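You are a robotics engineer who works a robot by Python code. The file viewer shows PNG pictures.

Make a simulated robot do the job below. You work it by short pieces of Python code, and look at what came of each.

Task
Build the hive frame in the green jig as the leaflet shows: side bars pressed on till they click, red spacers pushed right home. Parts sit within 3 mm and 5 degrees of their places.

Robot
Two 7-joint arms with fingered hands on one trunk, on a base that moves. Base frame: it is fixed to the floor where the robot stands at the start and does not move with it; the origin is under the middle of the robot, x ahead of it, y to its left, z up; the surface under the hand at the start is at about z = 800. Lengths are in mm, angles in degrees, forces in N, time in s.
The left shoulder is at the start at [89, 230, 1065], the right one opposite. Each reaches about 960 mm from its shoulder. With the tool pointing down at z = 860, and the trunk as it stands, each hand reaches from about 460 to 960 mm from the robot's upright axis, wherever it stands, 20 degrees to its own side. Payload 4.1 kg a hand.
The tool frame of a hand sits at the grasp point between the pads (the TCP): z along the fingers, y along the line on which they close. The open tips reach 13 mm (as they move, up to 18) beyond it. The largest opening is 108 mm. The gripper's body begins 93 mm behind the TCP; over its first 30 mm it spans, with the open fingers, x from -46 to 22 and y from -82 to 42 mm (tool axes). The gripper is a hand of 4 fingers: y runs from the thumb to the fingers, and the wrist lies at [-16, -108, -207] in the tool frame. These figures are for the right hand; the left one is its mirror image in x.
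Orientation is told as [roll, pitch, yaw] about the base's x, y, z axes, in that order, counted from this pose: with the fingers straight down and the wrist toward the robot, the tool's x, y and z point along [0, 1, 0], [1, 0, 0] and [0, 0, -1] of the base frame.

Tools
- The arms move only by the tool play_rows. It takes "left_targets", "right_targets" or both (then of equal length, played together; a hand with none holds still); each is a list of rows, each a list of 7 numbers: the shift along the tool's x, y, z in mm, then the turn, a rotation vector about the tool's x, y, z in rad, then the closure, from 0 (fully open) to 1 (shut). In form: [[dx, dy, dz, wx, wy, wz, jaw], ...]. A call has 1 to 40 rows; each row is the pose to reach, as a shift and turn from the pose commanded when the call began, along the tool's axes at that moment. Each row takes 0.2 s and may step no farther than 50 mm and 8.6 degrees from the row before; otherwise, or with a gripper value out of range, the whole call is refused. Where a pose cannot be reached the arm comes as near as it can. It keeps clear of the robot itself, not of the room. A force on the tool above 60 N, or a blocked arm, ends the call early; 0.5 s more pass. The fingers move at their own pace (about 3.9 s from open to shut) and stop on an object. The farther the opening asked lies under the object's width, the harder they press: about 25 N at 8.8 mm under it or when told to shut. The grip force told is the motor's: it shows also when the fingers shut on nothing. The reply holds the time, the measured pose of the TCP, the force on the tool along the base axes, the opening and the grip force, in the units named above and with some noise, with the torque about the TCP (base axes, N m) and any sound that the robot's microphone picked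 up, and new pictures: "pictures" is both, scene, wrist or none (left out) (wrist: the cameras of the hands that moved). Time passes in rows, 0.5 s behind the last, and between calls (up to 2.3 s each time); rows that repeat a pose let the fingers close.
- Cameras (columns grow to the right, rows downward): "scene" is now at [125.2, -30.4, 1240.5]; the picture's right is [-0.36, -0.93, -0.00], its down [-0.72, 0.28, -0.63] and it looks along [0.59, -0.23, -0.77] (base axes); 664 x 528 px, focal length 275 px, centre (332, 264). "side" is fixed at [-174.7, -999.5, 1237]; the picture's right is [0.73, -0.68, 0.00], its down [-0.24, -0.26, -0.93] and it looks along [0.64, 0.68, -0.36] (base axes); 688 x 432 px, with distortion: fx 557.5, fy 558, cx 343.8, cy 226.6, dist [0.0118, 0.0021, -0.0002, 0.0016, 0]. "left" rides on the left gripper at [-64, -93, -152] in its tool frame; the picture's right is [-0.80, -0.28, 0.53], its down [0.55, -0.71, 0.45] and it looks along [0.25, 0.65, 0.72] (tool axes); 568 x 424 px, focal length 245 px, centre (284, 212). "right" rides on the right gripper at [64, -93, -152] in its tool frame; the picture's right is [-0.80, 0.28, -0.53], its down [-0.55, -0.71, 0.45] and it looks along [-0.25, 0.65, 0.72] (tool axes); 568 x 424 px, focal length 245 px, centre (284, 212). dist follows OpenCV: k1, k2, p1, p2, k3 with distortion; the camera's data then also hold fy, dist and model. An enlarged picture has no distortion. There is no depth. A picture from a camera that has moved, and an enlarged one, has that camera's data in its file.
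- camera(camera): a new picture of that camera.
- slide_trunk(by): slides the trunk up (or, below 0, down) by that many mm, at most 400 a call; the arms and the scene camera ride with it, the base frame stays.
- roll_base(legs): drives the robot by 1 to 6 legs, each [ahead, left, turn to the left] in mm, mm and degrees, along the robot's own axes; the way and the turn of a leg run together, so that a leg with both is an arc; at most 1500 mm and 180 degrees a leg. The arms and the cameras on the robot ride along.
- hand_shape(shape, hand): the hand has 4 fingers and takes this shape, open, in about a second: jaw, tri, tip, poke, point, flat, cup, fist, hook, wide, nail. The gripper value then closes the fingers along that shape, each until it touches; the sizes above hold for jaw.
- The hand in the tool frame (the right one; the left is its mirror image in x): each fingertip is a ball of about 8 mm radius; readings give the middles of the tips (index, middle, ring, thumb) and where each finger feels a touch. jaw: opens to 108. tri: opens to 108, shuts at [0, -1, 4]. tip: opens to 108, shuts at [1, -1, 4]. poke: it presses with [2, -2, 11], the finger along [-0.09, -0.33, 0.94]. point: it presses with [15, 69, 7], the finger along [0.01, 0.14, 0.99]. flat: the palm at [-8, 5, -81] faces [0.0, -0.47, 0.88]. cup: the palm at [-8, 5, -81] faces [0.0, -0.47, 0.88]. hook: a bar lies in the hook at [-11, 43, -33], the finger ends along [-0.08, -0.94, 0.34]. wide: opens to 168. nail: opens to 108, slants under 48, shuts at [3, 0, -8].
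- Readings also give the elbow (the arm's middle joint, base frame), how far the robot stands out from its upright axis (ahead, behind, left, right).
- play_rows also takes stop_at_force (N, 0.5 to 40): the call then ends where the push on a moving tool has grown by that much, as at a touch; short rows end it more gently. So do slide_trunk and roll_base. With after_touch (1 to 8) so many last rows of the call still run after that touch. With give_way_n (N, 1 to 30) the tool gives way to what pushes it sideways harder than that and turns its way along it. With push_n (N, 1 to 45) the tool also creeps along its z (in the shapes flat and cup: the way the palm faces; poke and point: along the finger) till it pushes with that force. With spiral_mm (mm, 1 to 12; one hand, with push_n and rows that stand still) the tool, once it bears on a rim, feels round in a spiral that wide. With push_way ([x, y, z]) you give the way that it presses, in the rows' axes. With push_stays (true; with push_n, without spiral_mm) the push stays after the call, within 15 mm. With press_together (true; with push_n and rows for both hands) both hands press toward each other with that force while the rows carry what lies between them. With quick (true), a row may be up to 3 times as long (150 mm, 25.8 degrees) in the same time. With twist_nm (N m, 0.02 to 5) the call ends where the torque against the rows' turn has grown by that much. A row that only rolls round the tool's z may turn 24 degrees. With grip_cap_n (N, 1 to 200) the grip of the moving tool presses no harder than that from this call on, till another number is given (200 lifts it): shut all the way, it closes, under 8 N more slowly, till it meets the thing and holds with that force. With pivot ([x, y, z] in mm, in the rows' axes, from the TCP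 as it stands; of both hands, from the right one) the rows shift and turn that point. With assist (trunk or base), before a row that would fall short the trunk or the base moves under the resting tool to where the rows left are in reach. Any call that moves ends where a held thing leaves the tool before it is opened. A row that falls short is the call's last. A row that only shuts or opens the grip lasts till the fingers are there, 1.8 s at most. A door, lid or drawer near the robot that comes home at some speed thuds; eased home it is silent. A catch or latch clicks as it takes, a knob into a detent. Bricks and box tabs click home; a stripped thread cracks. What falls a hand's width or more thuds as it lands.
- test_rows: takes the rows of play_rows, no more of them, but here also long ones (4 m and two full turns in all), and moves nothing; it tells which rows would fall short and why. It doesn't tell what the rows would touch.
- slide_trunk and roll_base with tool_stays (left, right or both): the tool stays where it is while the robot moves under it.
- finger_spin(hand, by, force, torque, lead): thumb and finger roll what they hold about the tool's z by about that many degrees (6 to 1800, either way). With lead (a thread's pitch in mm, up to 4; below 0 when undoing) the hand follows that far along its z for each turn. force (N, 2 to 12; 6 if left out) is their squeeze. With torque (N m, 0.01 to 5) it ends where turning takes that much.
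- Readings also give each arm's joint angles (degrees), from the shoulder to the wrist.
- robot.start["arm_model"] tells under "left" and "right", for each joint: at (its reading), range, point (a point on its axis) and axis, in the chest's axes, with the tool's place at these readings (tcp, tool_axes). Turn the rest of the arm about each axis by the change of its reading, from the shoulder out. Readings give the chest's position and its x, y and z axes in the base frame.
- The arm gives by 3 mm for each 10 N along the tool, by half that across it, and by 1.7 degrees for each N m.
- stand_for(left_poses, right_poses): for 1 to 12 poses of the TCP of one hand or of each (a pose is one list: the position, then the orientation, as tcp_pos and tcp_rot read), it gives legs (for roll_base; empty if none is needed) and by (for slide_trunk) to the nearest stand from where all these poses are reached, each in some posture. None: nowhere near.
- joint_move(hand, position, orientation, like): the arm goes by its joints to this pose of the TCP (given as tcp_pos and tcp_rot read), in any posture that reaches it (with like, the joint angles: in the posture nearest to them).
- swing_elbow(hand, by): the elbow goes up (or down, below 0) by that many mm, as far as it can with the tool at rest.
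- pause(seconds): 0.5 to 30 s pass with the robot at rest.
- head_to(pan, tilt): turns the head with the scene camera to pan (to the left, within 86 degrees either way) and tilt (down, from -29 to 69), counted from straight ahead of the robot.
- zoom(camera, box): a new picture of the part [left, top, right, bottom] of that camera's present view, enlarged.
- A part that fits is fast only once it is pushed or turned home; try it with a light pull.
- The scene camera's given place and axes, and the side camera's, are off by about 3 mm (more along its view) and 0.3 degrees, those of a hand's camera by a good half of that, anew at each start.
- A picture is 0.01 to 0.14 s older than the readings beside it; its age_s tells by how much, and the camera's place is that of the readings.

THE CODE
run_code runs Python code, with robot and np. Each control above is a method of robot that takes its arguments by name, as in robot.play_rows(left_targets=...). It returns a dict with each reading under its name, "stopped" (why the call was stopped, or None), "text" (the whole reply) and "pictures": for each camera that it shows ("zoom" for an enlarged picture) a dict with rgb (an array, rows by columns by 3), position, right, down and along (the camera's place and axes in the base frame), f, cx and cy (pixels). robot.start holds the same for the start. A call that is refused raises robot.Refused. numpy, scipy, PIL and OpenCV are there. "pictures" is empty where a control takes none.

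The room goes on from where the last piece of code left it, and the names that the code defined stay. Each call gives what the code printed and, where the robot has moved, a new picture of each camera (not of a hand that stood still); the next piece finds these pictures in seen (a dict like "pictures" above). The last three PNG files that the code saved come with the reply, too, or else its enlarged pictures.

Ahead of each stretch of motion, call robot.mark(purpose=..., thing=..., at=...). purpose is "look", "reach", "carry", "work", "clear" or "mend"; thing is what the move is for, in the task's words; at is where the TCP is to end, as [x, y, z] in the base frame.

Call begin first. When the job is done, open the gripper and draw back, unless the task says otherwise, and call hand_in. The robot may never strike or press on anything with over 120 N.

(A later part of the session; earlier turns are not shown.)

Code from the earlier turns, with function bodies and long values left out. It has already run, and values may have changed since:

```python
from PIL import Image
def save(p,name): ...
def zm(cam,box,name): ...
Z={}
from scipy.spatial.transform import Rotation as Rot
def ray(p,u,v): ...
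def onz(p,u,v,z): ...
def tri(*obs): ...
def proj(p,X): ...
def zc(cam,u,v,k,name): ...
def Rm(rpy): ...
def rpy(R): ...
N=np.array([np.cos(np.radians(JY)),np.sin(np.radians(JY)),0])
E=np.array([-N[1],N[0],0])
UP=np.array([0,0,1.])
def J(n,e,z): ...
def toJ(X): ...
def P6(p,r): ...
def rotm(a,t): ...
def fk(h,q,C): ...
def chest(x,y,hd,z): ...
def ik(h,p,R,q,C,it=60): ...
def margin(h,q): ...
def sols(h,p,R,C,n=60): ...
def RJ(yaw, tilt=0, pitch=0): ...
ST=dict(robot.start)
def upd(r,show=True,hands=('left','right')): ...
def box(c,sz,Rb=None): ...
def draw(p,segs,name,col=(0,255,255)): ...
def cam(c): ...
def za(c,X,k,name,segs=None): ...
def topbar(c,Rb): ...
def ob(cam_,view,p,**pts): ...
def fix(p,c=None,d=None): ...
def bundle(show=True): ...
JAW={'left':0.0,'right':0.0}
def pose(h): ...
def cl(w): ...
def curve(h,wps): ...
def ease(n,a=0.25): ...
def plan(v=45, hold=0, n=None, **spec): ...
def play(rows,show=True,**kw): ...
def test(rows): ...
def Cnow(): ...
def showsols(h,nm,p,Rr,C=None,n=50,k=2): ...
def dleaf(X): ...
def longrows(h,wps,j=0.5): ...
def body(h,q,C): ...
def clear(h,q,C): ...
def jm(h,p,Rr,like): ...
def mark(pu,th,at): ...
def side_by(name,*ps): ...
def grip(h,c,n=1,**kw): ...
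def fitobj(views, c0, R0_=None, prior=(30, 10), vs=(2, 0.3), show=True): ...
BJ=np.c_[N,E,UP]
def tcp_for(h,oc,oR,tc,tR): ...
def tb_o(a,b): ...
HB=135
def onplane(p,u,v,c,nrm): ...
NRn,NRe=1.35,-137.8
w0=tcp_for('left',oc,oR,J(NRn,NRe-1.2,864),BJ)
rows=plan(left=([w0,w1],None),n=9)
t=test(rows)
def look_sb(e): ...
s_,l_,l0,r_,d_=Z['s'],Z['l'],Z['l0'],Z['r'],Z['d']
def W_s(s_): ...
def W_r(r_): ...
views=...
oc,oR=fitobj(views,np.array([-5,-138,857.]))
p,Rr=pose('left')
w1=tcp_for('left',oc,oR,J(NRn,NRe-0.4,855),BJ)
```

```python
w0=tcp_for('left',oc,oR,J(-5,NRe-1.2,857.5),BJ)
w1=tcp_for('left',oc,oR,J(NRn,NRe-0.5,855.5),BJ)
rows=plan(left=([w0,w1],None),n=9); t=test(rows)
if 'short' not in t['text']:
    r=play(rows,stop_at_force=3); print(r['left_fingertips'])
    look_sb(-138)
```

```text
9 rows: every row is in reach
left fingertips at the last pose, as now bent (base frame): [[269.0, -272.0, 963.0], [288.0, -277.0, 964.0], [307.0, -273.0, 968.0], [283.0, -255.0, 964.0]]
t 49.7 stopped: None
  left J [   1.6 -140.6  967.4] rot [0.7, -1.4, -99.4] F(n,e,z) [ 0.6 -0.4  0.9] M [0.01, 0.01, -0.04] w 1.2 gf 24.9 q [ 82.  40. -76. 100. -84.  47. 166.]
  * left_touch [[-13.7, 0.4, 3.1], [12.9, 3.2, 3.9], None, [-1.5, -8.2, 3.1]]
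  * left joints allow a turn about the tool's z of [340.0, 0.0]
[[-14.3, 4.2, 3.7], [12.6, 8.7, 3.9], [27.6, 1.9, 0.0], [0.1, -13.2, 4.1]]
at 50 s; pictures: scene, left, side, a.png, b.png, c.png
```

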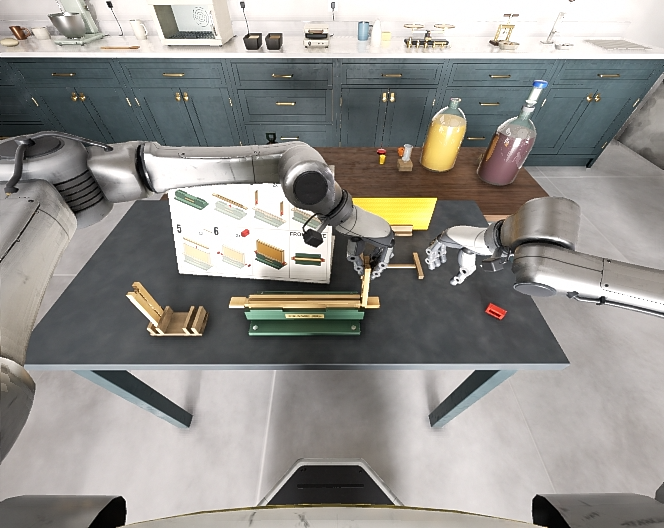

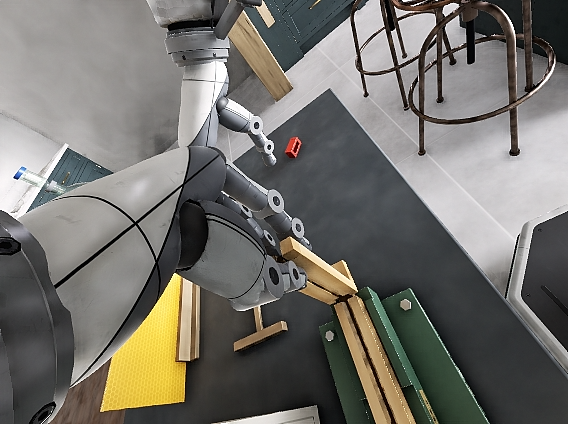

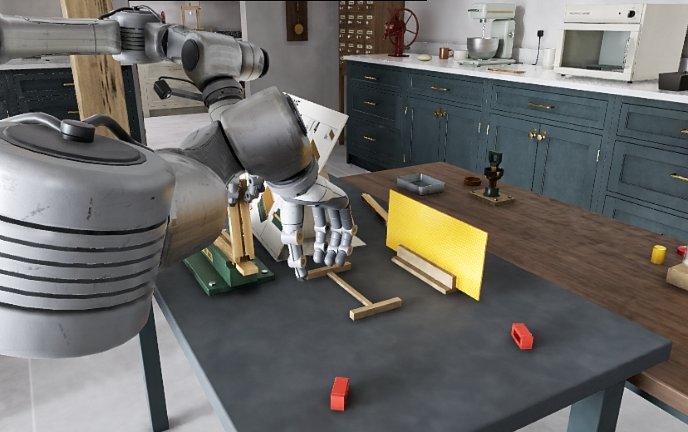

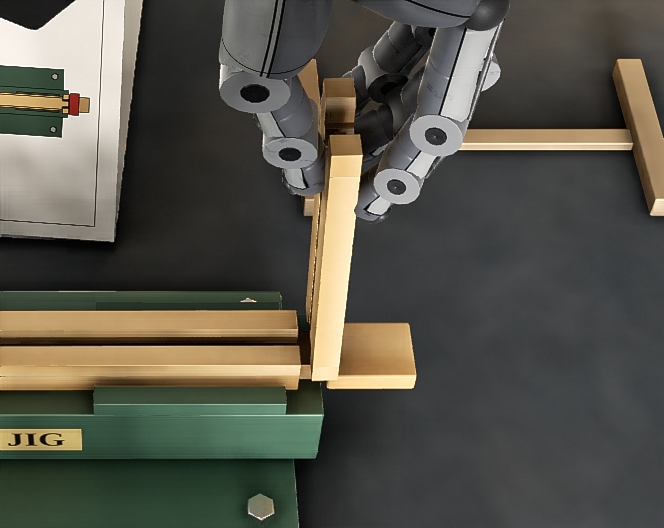

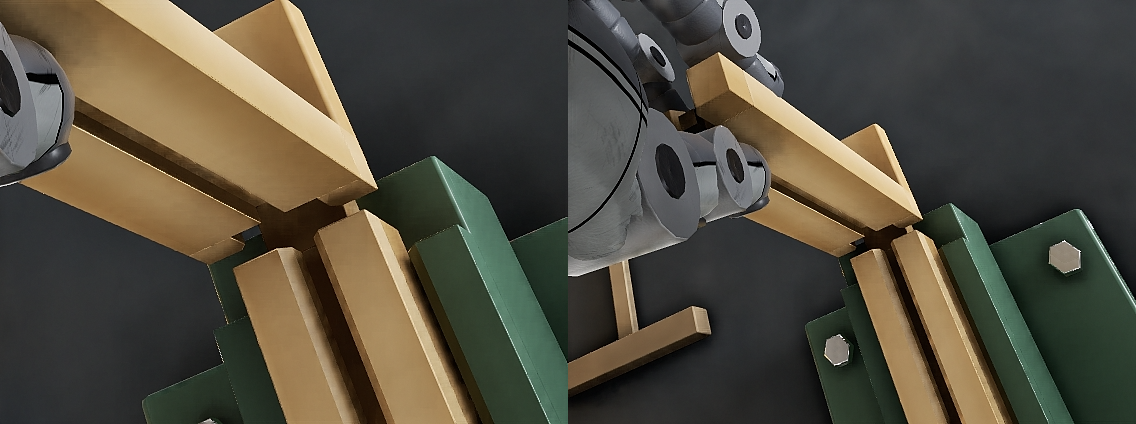

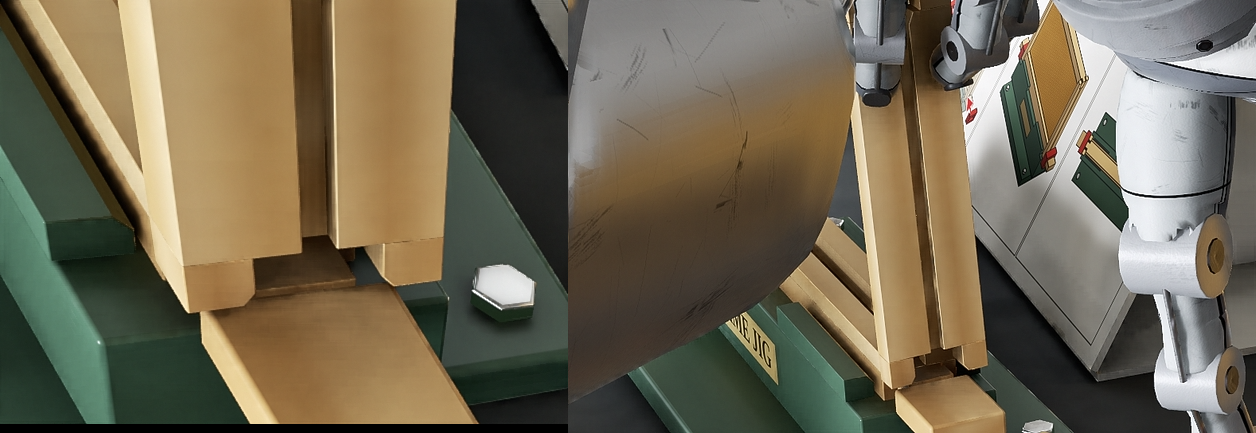

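```python
s_,l_,l0,r_,d_=Z['s'],Z['l'],Z['l0'],Z['r'],Z['d']
views=[('scene',W_s(s_)+[(s_,'o',(-17,5,0),(312,380)),(s_,'o',(-17,-5,0),(337,380)),(s_,'o',(-17,5,HB),(331,156)),(s_,'o',(-17,-5,HB),(362,156)),(s_,'o',(17,5,HB),(324,79)),(s_,'o',(17,-5,HB),(354,78))]),
('left',[(l_,'w','uRN',(365,209)),(l_,'w','uRF',(233,269)),(l0,'w','bNR',(1065-568,257)),(l0,'w','bFR',(836-568,350)),(l_,'o',(-17,5,0),(377,188)),(l_,'o',(-17,5,9),(361,178)),(l_,'o',(17,5,9),(191,256)),(l_,'o',(17,5,0),(209,265)),(l0,'o',(-17,-5,HB),(719-568,53)),(l0,'o',(-17,5,HB),(731-568,88))]),
('right',W_r(r_)+[(r_,'o',(-17,-5,0),(189,312)),(r_,'o',(-17,-5,9),(183,266)),(r_,'o',(17,-5,0),(441,280)),(r_,'o',(17,-5,9),(444,237))]),
('side',[(d_,'o',(-17,-5,0),(892-568,389)),(d_,'o',(17,-5,0),(986-568,365))])]
oc,oR=fitobj(views,np.array([1,-140,856.]))
w1=tcp_for('left',oc,oR,J(NRn,NRe-0.3,855),BJ); print(toJ(w1[0]),rpy(w1[1]))
r=play(plan(left=([w1],None),n=5),stop_at_force=3,grip_cap_n=10); print(r['left_fingertips'])
look_sb(-138)
```

```text
centre [   3.08 -141.43  854.77] rot(n,e,z) [-1.98 -1.1   0.18] sd [0.12 0.14 0.21 0.13 0.15 0.28] 
 views [ 0.04 -0.06 -0.07  0.01 -0.01  0.    0.77  0.9  -0.71  0.26 -0.02 -0.01  0.49  0.73  0.01  0.05  0.    0.05 -0.01  0.03 -0.01 -0.   -0.   -0.  ] 
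 res [[1.4, 3.3], [-0.5, -0.5], [-0.4, 0.7], [-1.2, -0.7], [-0.2, -1.3], [1.1, 0.5], [1.1, -0.3], [-0.5, -0.4], [-0.7, -0.2], [-2.1, 0.6], [-0.3, -0.2], [-0.4, -0.3], [0.2, 0.6], [1.9, 0.2], [1.6, -0.8], [-1.6, -0.0], [0.3, -0.4], [0.3, -0.7], [-0.0, 1.6], [-0.3, 0.4], [-0.4, 0.8], [0.1, -0.2], [-0.4, -0.9], [-0.4, -0.3], [0.3, 1.1], [0.8, -1.5], [0.4, 0.4], [-1.8, -0.4], [1.6, 0.8]]
[   2.1 -141.1  967.6] [ -0.3   0.6 -99.6]
t 51.2 stopped: None
  left J [   0.6 -139.8  965.6] rot [0.3, 0.6, -99.4] F(n,e,z) [ 0.5 -0.5 -0.6] M [-0.03, 0.01, -0.01] w 1.6 gf 10.0 q [ 83.  40. -77.  99. -83.  49. 166.]
  * left_touch [[-7.7, 3.5, 5.7], [8.8, 2.9, 4.0], None, [-0.4, -6.6, 3.9]]
  * left joints allow a turn about the tool's z of [340.0, 0.0]
[[-8.4, 8.1, 3.8], [9.4, 8.3, 3.8], [27.6, 1.9, 0.0], [0.9, -13.4, 3.0]]
at 51 s; pictures: scene, side, a.png, b.png, c.png
```

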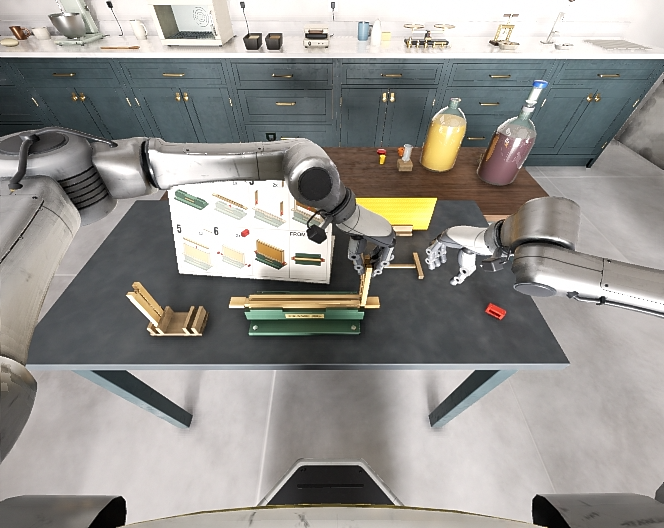

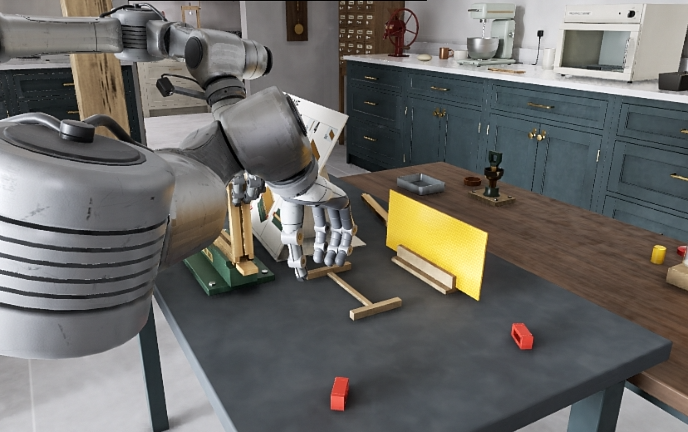

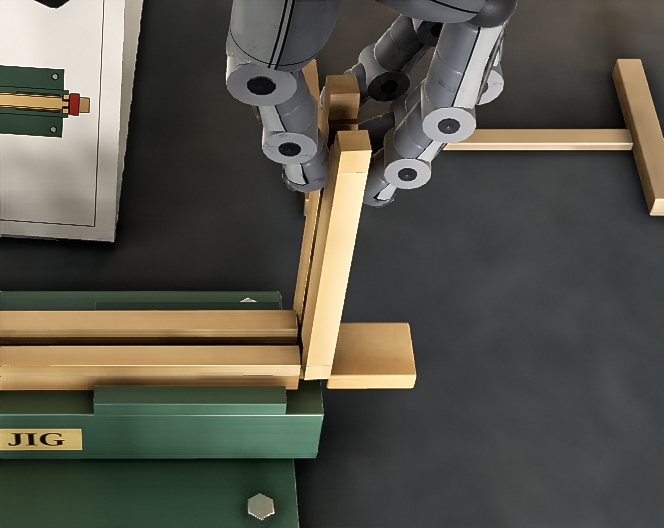

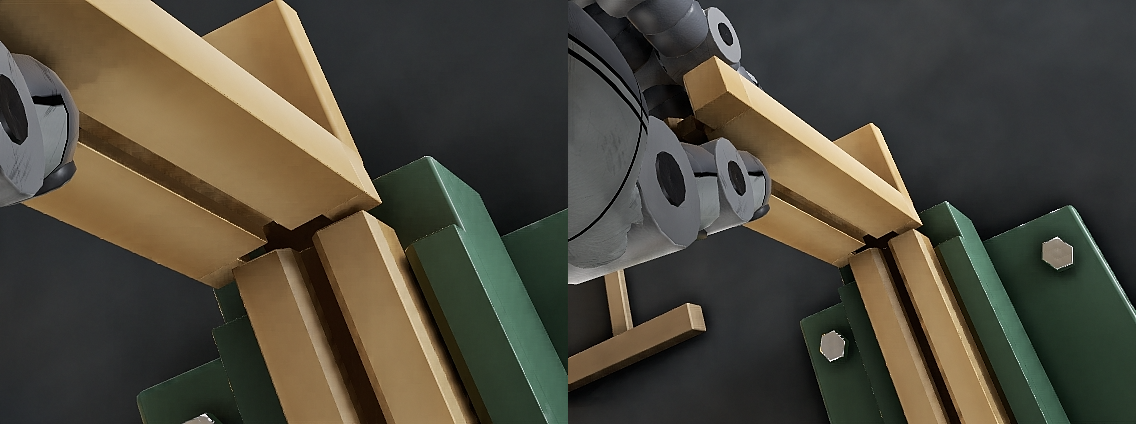

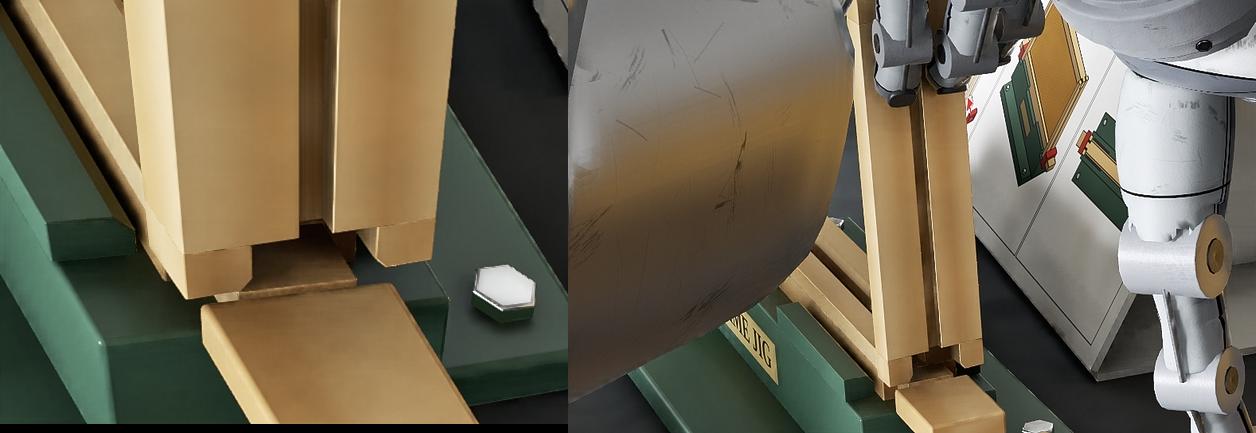

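```python
s_,l_,l0,r_,d_=Z['s'],Z['l'],Z['l0'],Z['r'],Z['d']
views=[('scene',W_s(s_)+[(s_,'o',(-17,5,0),(304,379)),(s_,'o',(-17,-5,0),(329,379)),(s_,'o',(-17,5,HB),(340,151)),(s_,'o',(-17,-5,HB),(371,150)),(s_,'o',(17,5,HB),(326,76)),(s_,'o',(17,-5,HB),(356,74))]),
('left',[(l_,'w','uRN',(362,209)),(l_,'w','uRF',(231,270)),(l0,'w','bNR',(1057-568,252)),(l0,'w','bFR',(832-568,345)),(l_,'o',(-17,5,0),(381,203)),(l_,'o',(-17,5,9),(363,191)),(l_,'o',(17,5,9),(195,280)),(l_,'o',(17,5,0),(214,288)),(l0,'o',(-17,-5,HB),(714-568,57)),(l0,'o',(-17,5,HB),(727-568,90))]),
('right',W_r(r_)+[(r_,'o',(-17,-5,0),(188,300)),(r_,'o',(-17,-5,9),(184,254)),(r_,'o',(17,-5,0),(432,260)),(r_,'o',(17,-5,9),(436,217))]),
('side',[(d_,'o',(-17,-5,0),(890-568,387)),(d_,'o',(17,-5,0),(983-568,362))])]
oc,oR=fitobj(views,np.array([1,-138,855.]))
w1=tcp_for('left',oc,oR,J(NRn,NRe,853.5),BJ); w2=tcp_for('left',oc,oR,J(NRn,NRe,843),BJ); print(toJ(w1[0]),rpy(w1[1]))
rows=plan(left=([w1],None),n=3); rows['left_targets']+=[plan(left=([(w1[0]+(w2[0]-w1[0])*s,w1[1])],None),n=3)['left_targets'][-1] for s in np.arange(1,8)/7]
r=play(rows,stop_at_force=4); print(r['left_fingertips'])
look_sb(-138)
```

```text
centre [   3.55 -137.88  854.45] rot(n,e,z) [ 0.42 -0.41  3.4 ] sd [0.12 0.14 0.22 0.13 0.15 0.28] 
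 views [ 0.06 -0.03 -0.06  0.01  0.    0.    1.66  0.28  0.29  0.08 -0.05  0.04  0.22  0.89  0.01 -0.01  0.01  0.2   0.04  0.01  0.   -0.    0.01 -0.  ] 
 res [[1.1, 3.2], [-0.8, -0.6], [-0.7, 0.5], [-0.3, -0.5], [0.4, -1.7], [0.6, 0.6], [0.2, 0.3], [0.1, -1.0], [-0.6, -0.1], [-1.3, 0.8], [-0.1, -1.2], [0.2, 0.2], [-0.9, 0.5], [-0.5, -0.8], [1.0, -0.1], [-0.1, -0.0], [1.1, 0.8], [0.0, -1.1], [0.3, 1.5], [-0.2, 0.4], [-0.4, 0.5], [0.0, -0.3], [0.2, -0.6], [-0.9, -1.8], [-0.1, 1.3], [0.7, -1.5], [0.9, 1.8], [-0.6, -0.6], [1.3, 0.8]]
[  -0.9 -138.7  964.7] [  -0.1    0.2 -102.8]
t 53.1 stopped: stopped in row 7 (left hand): the force on the tool changed by as much as was asked; the commanded pose now lies on the row's line, as far along as the tool got
  left J [   0.5 -138.7  966.2] rot [-0.4, 0.2, -102.6] F(n,e,z) [-0.4 -0.4  1. ] M [0.0, -0.04, 0.03] w 2.6 gf 10.3 q [ 82.  39. -76.  98. -80.  50. 161.]
  * left_touch [[-9.1, 2.9, 3.4], [8.8, 3.8, 3.8], None, [0.3, -7.0, 4.4]]
  * left joints allow a turn about the tool's z of [340.0, -10.0]
  * stopped in row 7 (left hand) the force on the tool changed by as much as was asked; the commanded pose now lies on the row's line, as far along as the tool got
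[[-8.8, 7.4, 5.4], [9.5, 8.3, 3.9], [27.6, 1.9, 0.0], [0.9, -13.4, 3.0]]
at 53 s; pictures: scene, left, side, a.png, b.png, c.png
```

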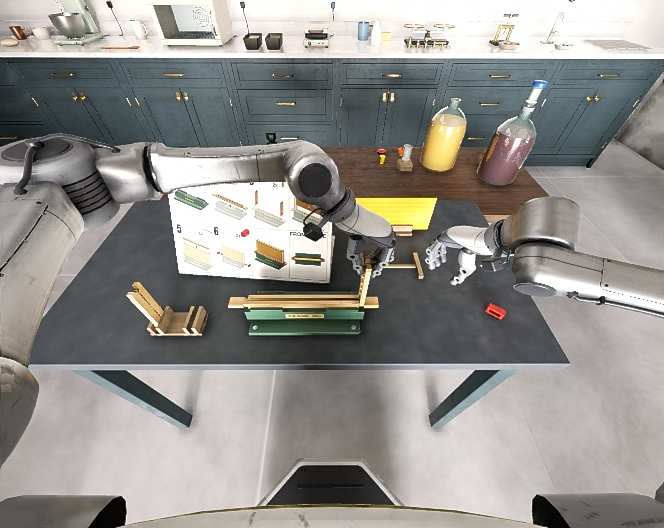

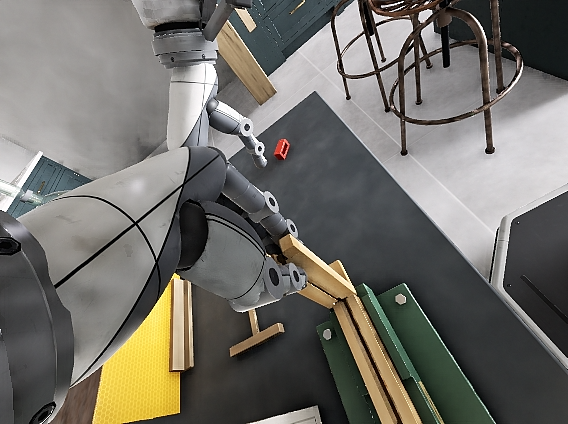

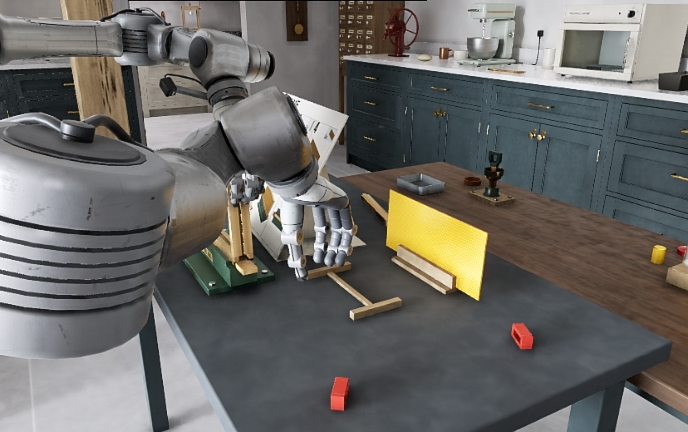

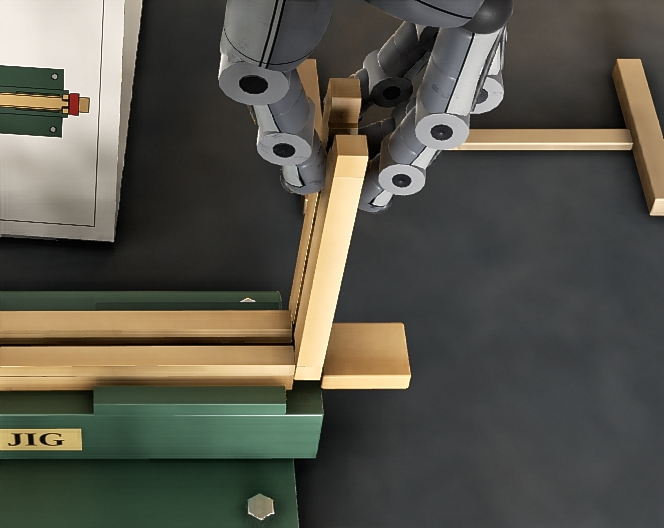

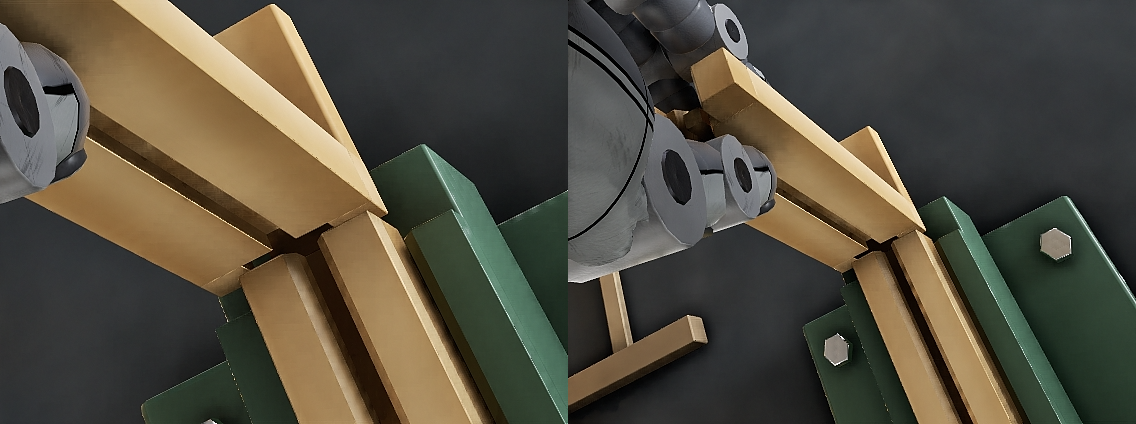

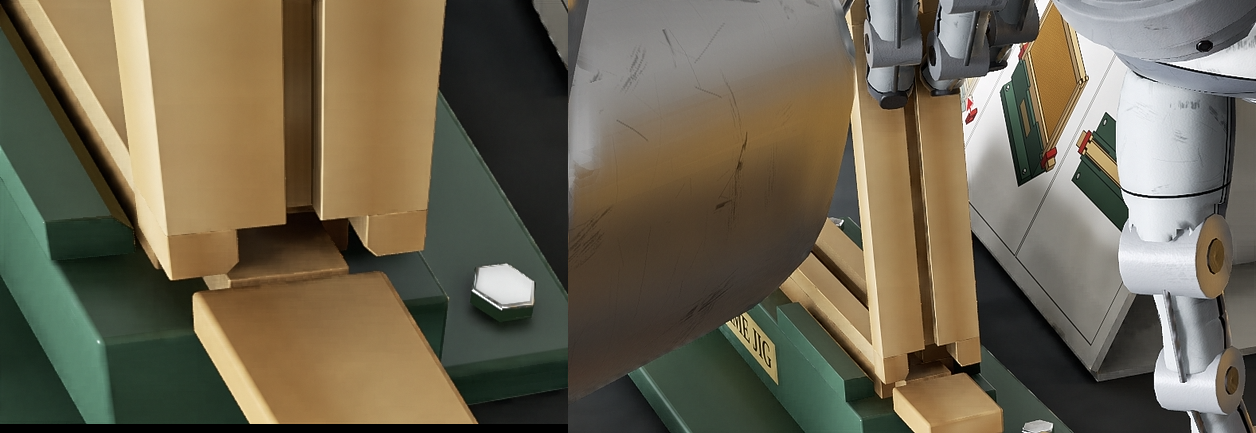

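```python
s_,l_,l0,r_,d_=Z['s'],Z['l'],Z['l0'],Z['r'],Z['d']
def W_s(s_): return [(s_,'w','kNR',(323,414)),(s_,'w','bNR',(261,505))]
def W_r(r_): return [(r_,'w','kFR',(448,298)),(r_,'w','bFR',(505,286)),(r_,'w','kNR',(104,347)),(Z['r12'],'w','bNR',(39,309))]
Wl=[(l_,'w','kNR',(422,145)),(l0,'w','bNR',(1055-568,243)),(l0,'w','bFR',(836-568,349))]
views=[('scene',W_s(s_)+[(s_,'o',(-17,5,0),(296,379)),(s_,'o',(-17,-5,0),(321,379)),(s_,'o',(-17,5,HB),(338,156)),(s_,'o',(-17,-5,HB),(368,156)),(s_,'o',(17,5,HB),(329,79)),(s_,'o',(17,-5,HB),(359,78))]),
('left',Wl+[(l_,'o',(-17,5,0),(387,213)),(l_,'o',(-17,5,9),(371,202)),(l_,'o',(17,5,9),(201,287)),(l_,'o',(17,5,0),(219,297)),(l0,'o',(-17,-5,HB),(721-568,47)),(l0,'o',(-17,5,HB),(734-568,83))]),
('right',W_r(r_)+[(r_,'o',(-17,-5,0),(172,280)),(r_,'o',(-17,-5,9),(167,235)),(r_,'o',(17,-5,0),(424,251)),(r_,'o',(17,-5,9),(428,209))]),
('side',[(d_,'o',(-17,-5,0),(885-568,383)),(d_,'o',(17,-5,0),(980-568,362))])]
oc,oR=fitobj(views,np.array([1,-136,855.]))
views=[('scene',W_s(s_)+[(s_,'o',(-13,0,17),(293,361)),(s_,'o',(13,0,17),(290,310))]),
('left',Wl+[(l_,'o',(-13,0,17),(366,211)),(l_,'o',(13,0,17),(239,277))]),
('right',W_r(r_)+[(r_,'o',(8,-11.4,9),(347,266)),(r_,'o',(-8,-11.4,9),(230,280))])]
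tc,tR=fitobj(views,np.array([1,-130,843.5]),prior=(5,5,.3,.1,.1,.3))
```

```text
centre [   3.38 -135.17  854.49] rot(n,e,z) [ 1.48 -1.1   0.09] sd [0.15 0.18 0.26 0.14 0.15 0.28] 
 views [-0.02 -0.13 -0.09  0.01 -0.01  0.01  2.16  0.89 -0.29  0.04 -0.19 -0.07  0.03  0.75  0.07  0.03  0.06  0.1   0.03 -0.02  0.    0.    0.01 -0.  ] 
 res [[0.7, 0.4], [-0.1, 0.7], [-1.3, -0.4], [-0.4, -0.1], [-0.1, -0.3], [0.7, 0.1], [0.3, -1.1], [-0.1, 0.3], [-0.5, -0.7], [0.5, 1.0], [-0.7, 1.0], [0.5, -0.2], [0.1, -1.8], [-1.3, 0.4], [0.7, 0.5], [0.6, 1.0], [0.2, 0.0], [0.1, 1.4], [-0.2, -0.8], [-0.2, -1.4], [0.5, 0.9], [-1.1, -1.0], [0.0, 1.6], [0.6, -1.7], [0.5, 1.3], [-0.7, 0.7], [1.3, -0.9]]
centre [   1.22 -129.57  844.26] rot(n,e,z) [0.   0.01 0.07] sd [0.18 0.2  0.29 0.1  0.1  0.27] 
 views [-0.    0.01 -0.02 -0.   -0.    0.    0.78  0.39 -1.89  0.01 -0.04 -0.09  0.1   0.84  0.21  0.02  0.03  0.12] 
 res [[0.4, -0.3], [-0.4, -0.0], [0.8, 2.7], [-0.7, -1.9], [-0.4, -1.5], [-0.4, 0.2], [-0.2, -0.3], [1.6, 0.4], [-0.7, 1.0], [-0.1, 0.8], [-0.2, -1.3], [-0.4, -1.9], [0.4, 0.7], [2.0, 1.2], [-1.3, 0.4]]
at 53 s; pictures: none, as the robot has not moved
```

```python
HOLD={}
def sethold(h,oc,oR):
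    p,Rr=pose(h); HOLD[h]=((oc-p)@Rr,Rr.T@oR)
def held(h):
    p,Rr=pose(h); return p+Rr@HOLD[h][0],Rr@HOLD[h][1]
def rep(h):
    c,Ro=held(h); F=np.array(ST[h+'_force']); print('   held',toJ(c),'rot',np.degrees(Rot.from_matrix(BJ.T@Ro).as_rotvec()),'F',F@BJ,ST['stopped'] and ST['stopped'][:25],[ (k,v) for k,v in LAST.items() if 'sound' in k or 'hear' in k or 'micro' in k])
LAST={}
def go(h,c,Ro=None,n=3,hold=0,j=None,**kw):
    global LAST
    w=tcp_for(h,*held(h),c,BJ if Ro is None else Ro)
    LAST=play(plan(n=n,hold=hold,**{h:([w],j)}),show=False,**kw); rep(h); return LAST
sethold('left',oc,oR); rep('left')
mark('carry','side bar',J(0.8,-136,956))
r=go('left',J(1.1,-135.5,853.8),n=3,stop_at_force=4)
print(r['left_fingertips'])
look_sb(-138)
```

```text
held [   3.4 -135.2  854.5] rot [ 1.5 -1.1  0.1] F [-0.4 -0.4  1. ] stopped in row 7 (left ha []
   held [   0.2 -134.8  855.9] rot [ 0.1  0.1 -0.4] F [0.1 0.1 2.9] None []
[[-8.8, 7.4, 5.4], [9.5, 8.3, 3.9], [27.6, 1.9, 0.0], [0.9, -13.4, 3.0]]
at 54 s; pictures: scene, side, a.png, b.png, c.png
```

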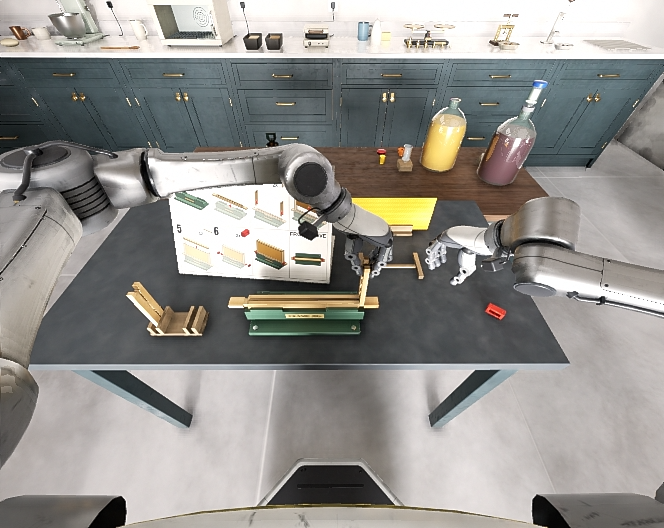

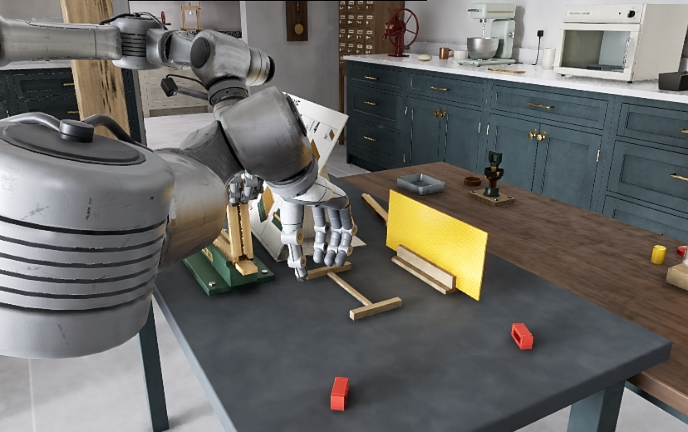

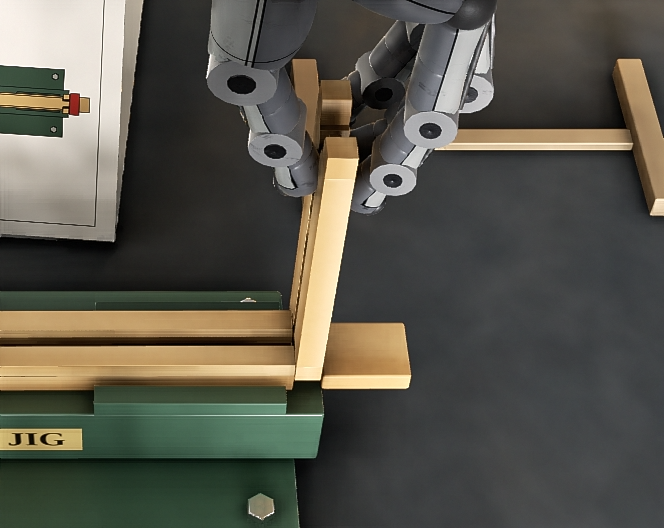

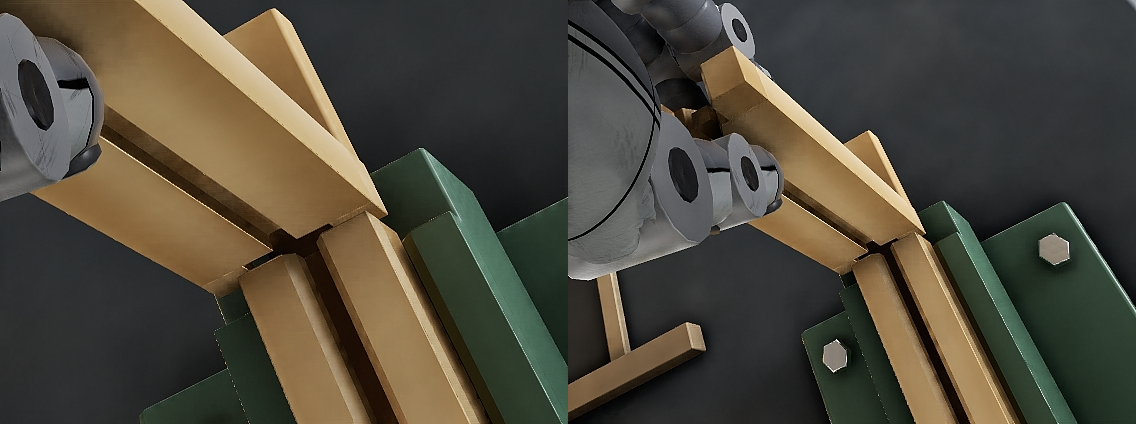

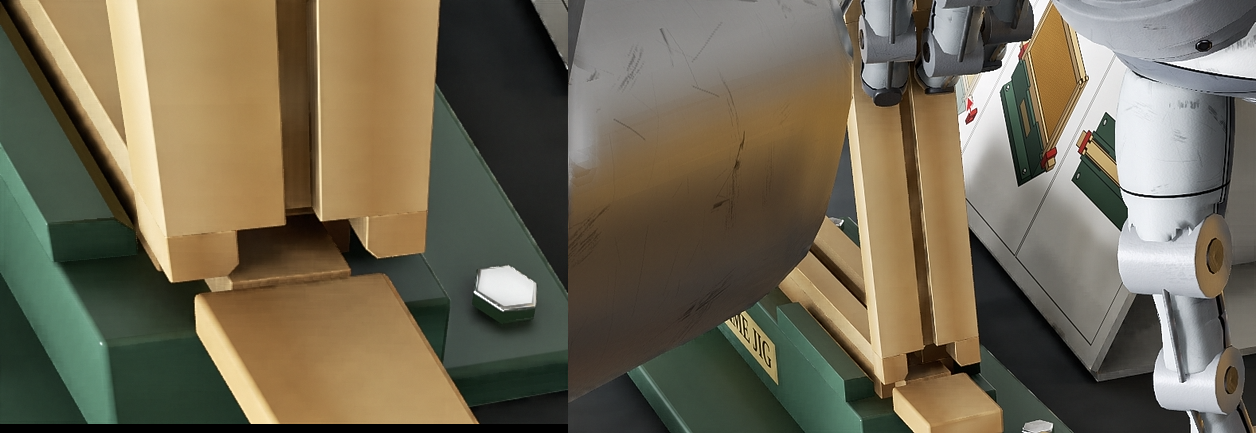

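```python
c,_=held('left')
r=go('left',c+3*UP-0.8*N-0.5*E,n=3)
print(r['left_fingertips'])
look_sb(-138)
```

```text
held [   1.3 -136.8  856.9] rot [-0.3  0.2  0.1] F [-0.8  0.9 -0.2] None []
[[-8.8, 7.4, 5.4], [9.5, 8.3, 3.9], [27.6, 1.9, 0.0], [0.9, -13.4, 3.0]]
at 55 s; pictures: scene, side, a.png, b.png, c.png
```

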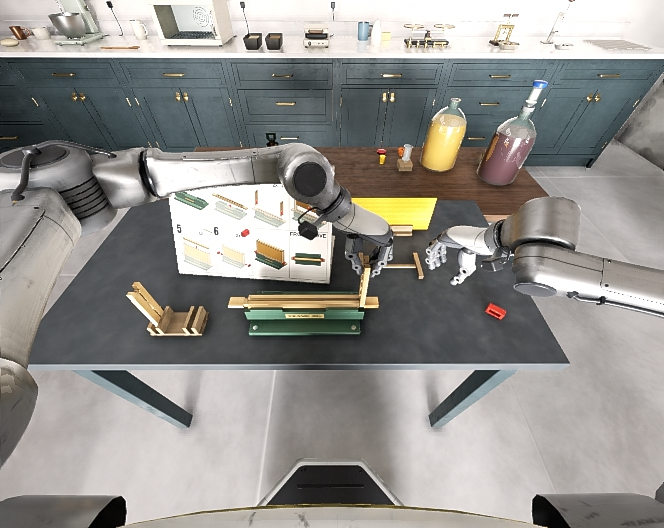

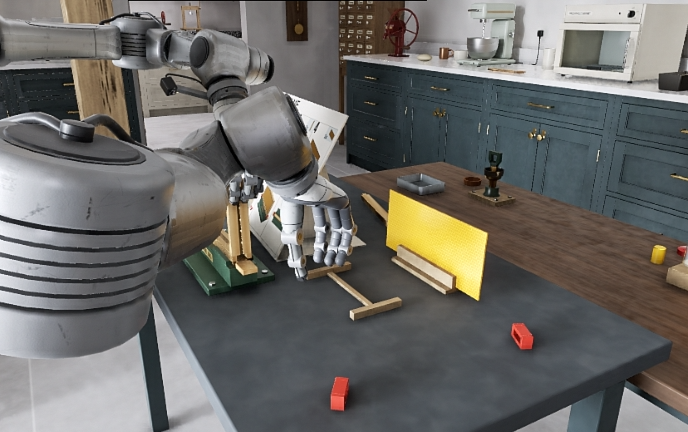

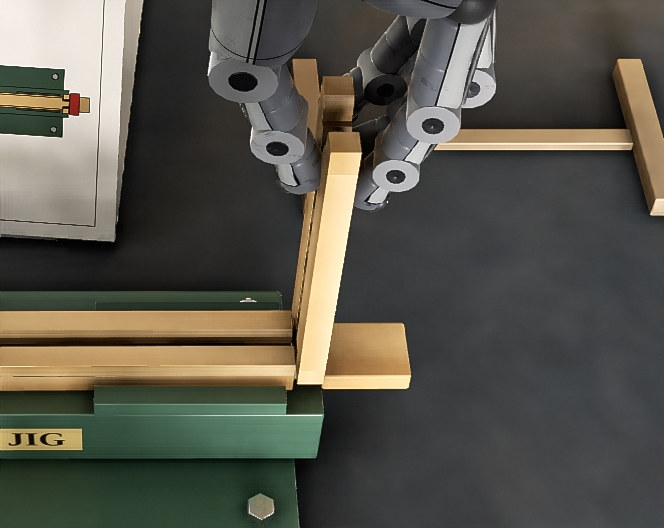

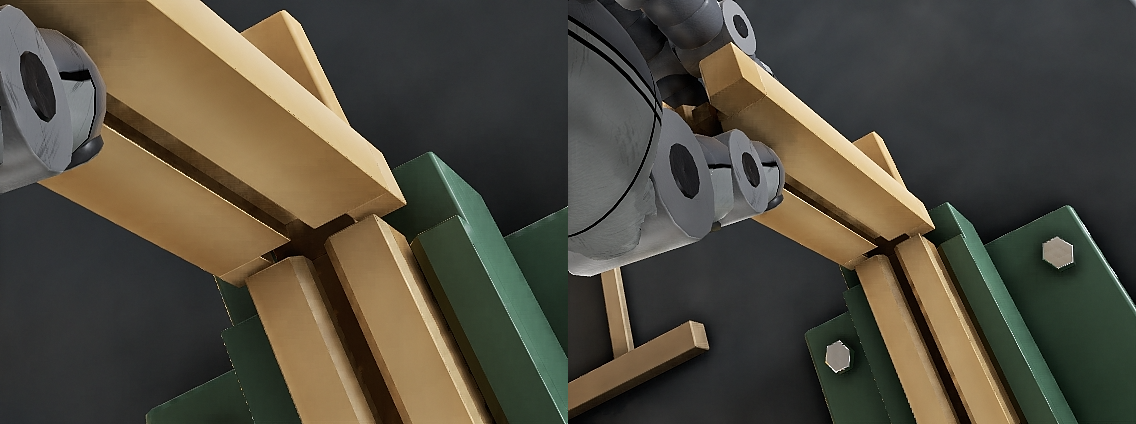

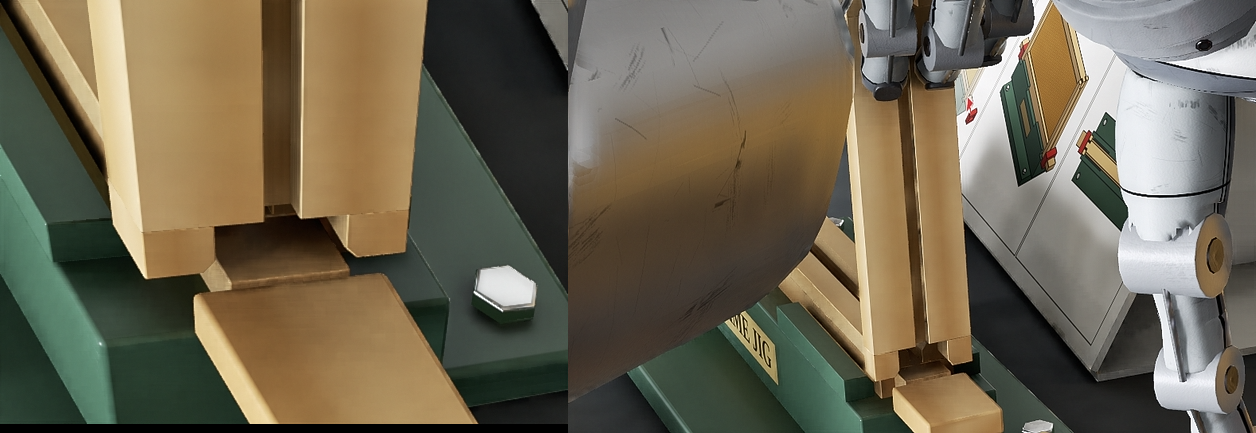

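```python
s_,l_,l0,r_,d_=Z['s'],Z['l'],Z['l0'],Z['r'],Z['d']
def W_r(r_): return [(r_,'w','kFR',(449,300)),(r_,'w','bFR',(506,288)),(r_,'w','kNR',(105,349))]
Wl=[(l_,'w','kNR',(430,152)),(l0,'w','bNR',(1058-568,252)),(l0,'w','bFR',(838-568,356))]
views=[('scene',W_s(s_)+[(s_,'o',(-17,5,0),(298,384)),(s_,'o',(-17,-5,0),(323,384)),(s_,'o',(-17,5,HB),(331,153)),(s_,'o',(-17,-5,HB),(361,153)),(s_,'o',(17,5,HB),(323,77)),(s_,'o',(17,-5,HB),(353,76))]),
('left',Wl+[(l_,'o',(-17,5,0),(407,205)),(l_,'o',(-17,5,9),(389,194)),(l_,'o',(17,5,9),(217,276)),(l_,'o',(17,5,0),(236,287)),(l0,'o',(-17,-5,HB),(730-568,43)),(l0,'o',(-17,5,HB),(742-568,78))]),
('right',W_r(r_)+[(r_,'o',(-17,-5,0),(147,278)),(r_,'o',(-17,-5,9),(142,232)),(r_,'o',(17,-5,0),(405,253)),(r_,'o',(17,-5,9),(409,210))]),
('side',[(d_,'o',(-17,-5,0),(875-568,383)),(d_,'o',(17,-5,0),(971-568,361))])]
oc,oR=fitobj(views,np.array([1,-136,855.]))
sethold('left',oc,oR)
# straight down from here, with the measured offset taken out on the way
def down(h,dn,de,dz,n,nl=2,hold=0,j=None,**kw):
    global LAST
    p,Rr=pose(h); j=JAW[h] if j is None else j
    rows=[list(((dn*N+de*E)*min(1,(i+1)/nl)+UP*dz*(i+1)/n)@Rr)+[0,0,0,j] for i in range(n)]
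    LAST=play({h+'_targets':rows+[rows[-1]]*hold},show=False,**kw)
    if h in HOLD: rep(h)
    return LAST
```

```text
centre [   0.2  -135.78  855.95] rot(n,e,z) [ 0.2   0.1  -0.49] sd [0.15 0.17 0.26 0.14 0.15 0.28] 
 views [-0.02 -0.08 -0.02  0.02 -0.01  0.    1.41  0.5   0.74 -0.01 -0.27 -0.07  0.63  1.12 -0.21  0.02 -0.07  0.26  0.06 -0.08  0.01  0.01  0.01  0.  ] 
 res [[0.8, 0.5], [0.0, 0.7], [-1.2, -0.9], [-0.1, -0.6], [-0.4, -0.1], [0.6, 0.1], [0.2, -0.6], [-0.1, 0.7], [-0.5, -0.4], [0.1, 0.7], [-1.1, 0.3], [-0.9, 0.0], [0.6, -1.9], [-0.1, 0.9], [1.1, 0.4], [0.3, 0.2], [0.2, 0.2], [-0.3, 1.1], [-0.3, -0.9], [0.6, -1.0], [-1.3, -0.5], [-0.4, 0.9], [1.0, -1.0], [0.8, 1.3], [-0.4, -1.5], [1.5, 0.2]]
at 55 s; pictures: none, as the robot has not moved
```

```python
mark('work','side bar',J(0.8,-136,956))
r=down('left',0.6,0.4,-13,9,stop_at_force=6); print(r['left_fingertips'])
look_sb(-138)
```

```text
held [   0.5 -136.7  844.6] rot [ 0.1 -0.  -0.5] F [ 0.1 -0.1  4.6] None [('heard', 'snap')]
[[-8.8, 7.4, 5.4], [9.5, 8.3, 3.9], [27.6, 1.9, 0.0], [0.9, -13.4, 3.0]]
at 58 s; pictures: scene, left, side, a.png, b.png, c.png
```

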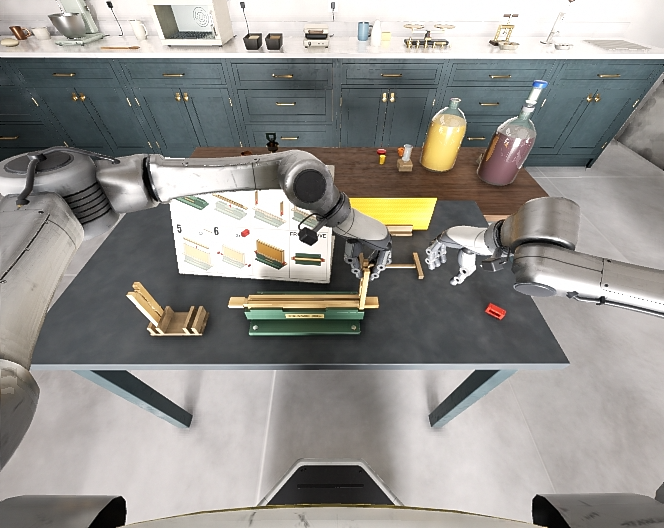

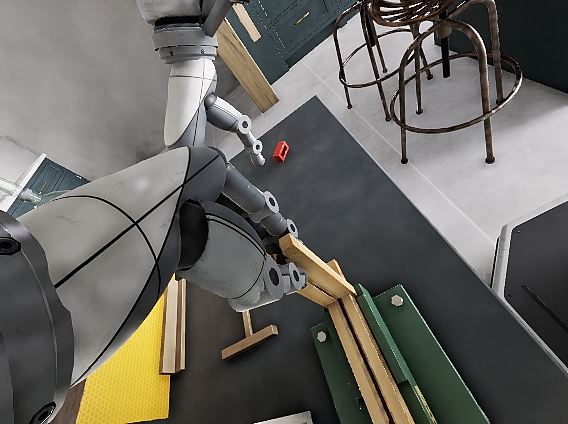

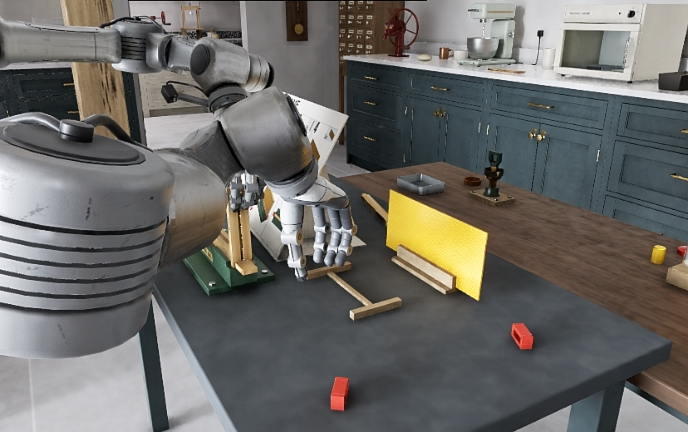

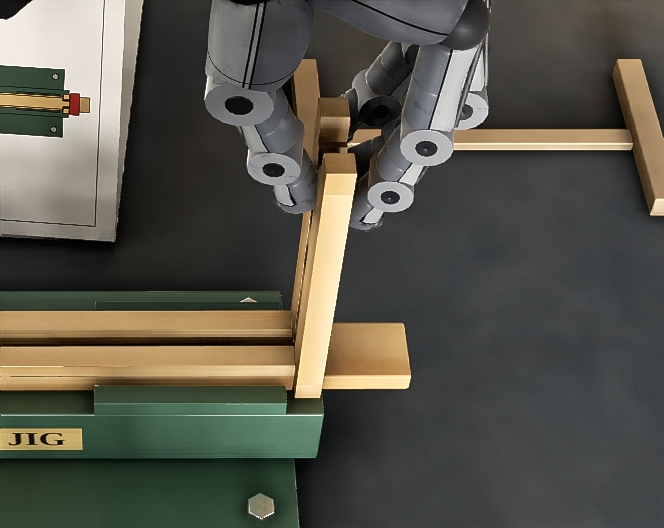

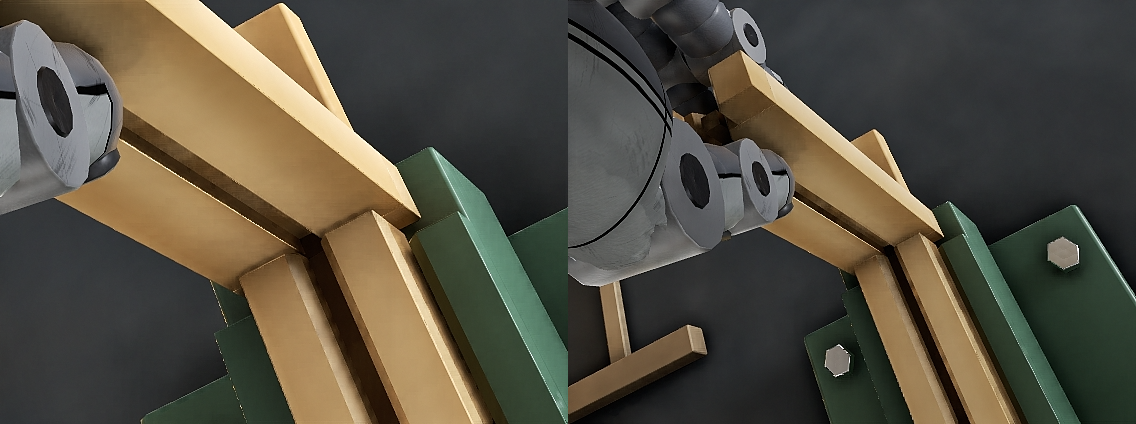

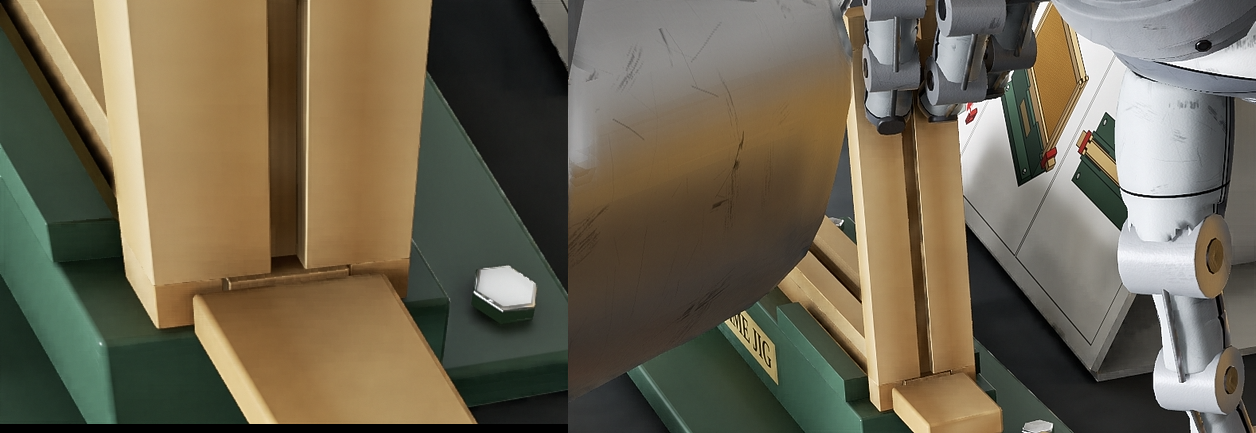

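```python
r=down('left',0,0,-2.5,3,hold=1,stop_at_force=12)
r=down('left',0,-1.5,6.5,5,nl=5,hold=2,stop_at_force=20); print(r.get('left_mean force'),r['left_moment'])
look_sb(-138)
```

```text
held [   0.6 -137.2  844.5] rot [ 0.1 -0.  -0.5] F [1.  1.4 7.7] None []
   held [  -0.7 -136.5  846.4] rot [ 0.2  0.  -0.5] F [-0.6  0.5 -0.6] None []
[0.17, 0.3, -0.29] [0.02, -0.02, 0.01]
at 61 s; pictures: scene, side, a.png, b.png, c.png
```

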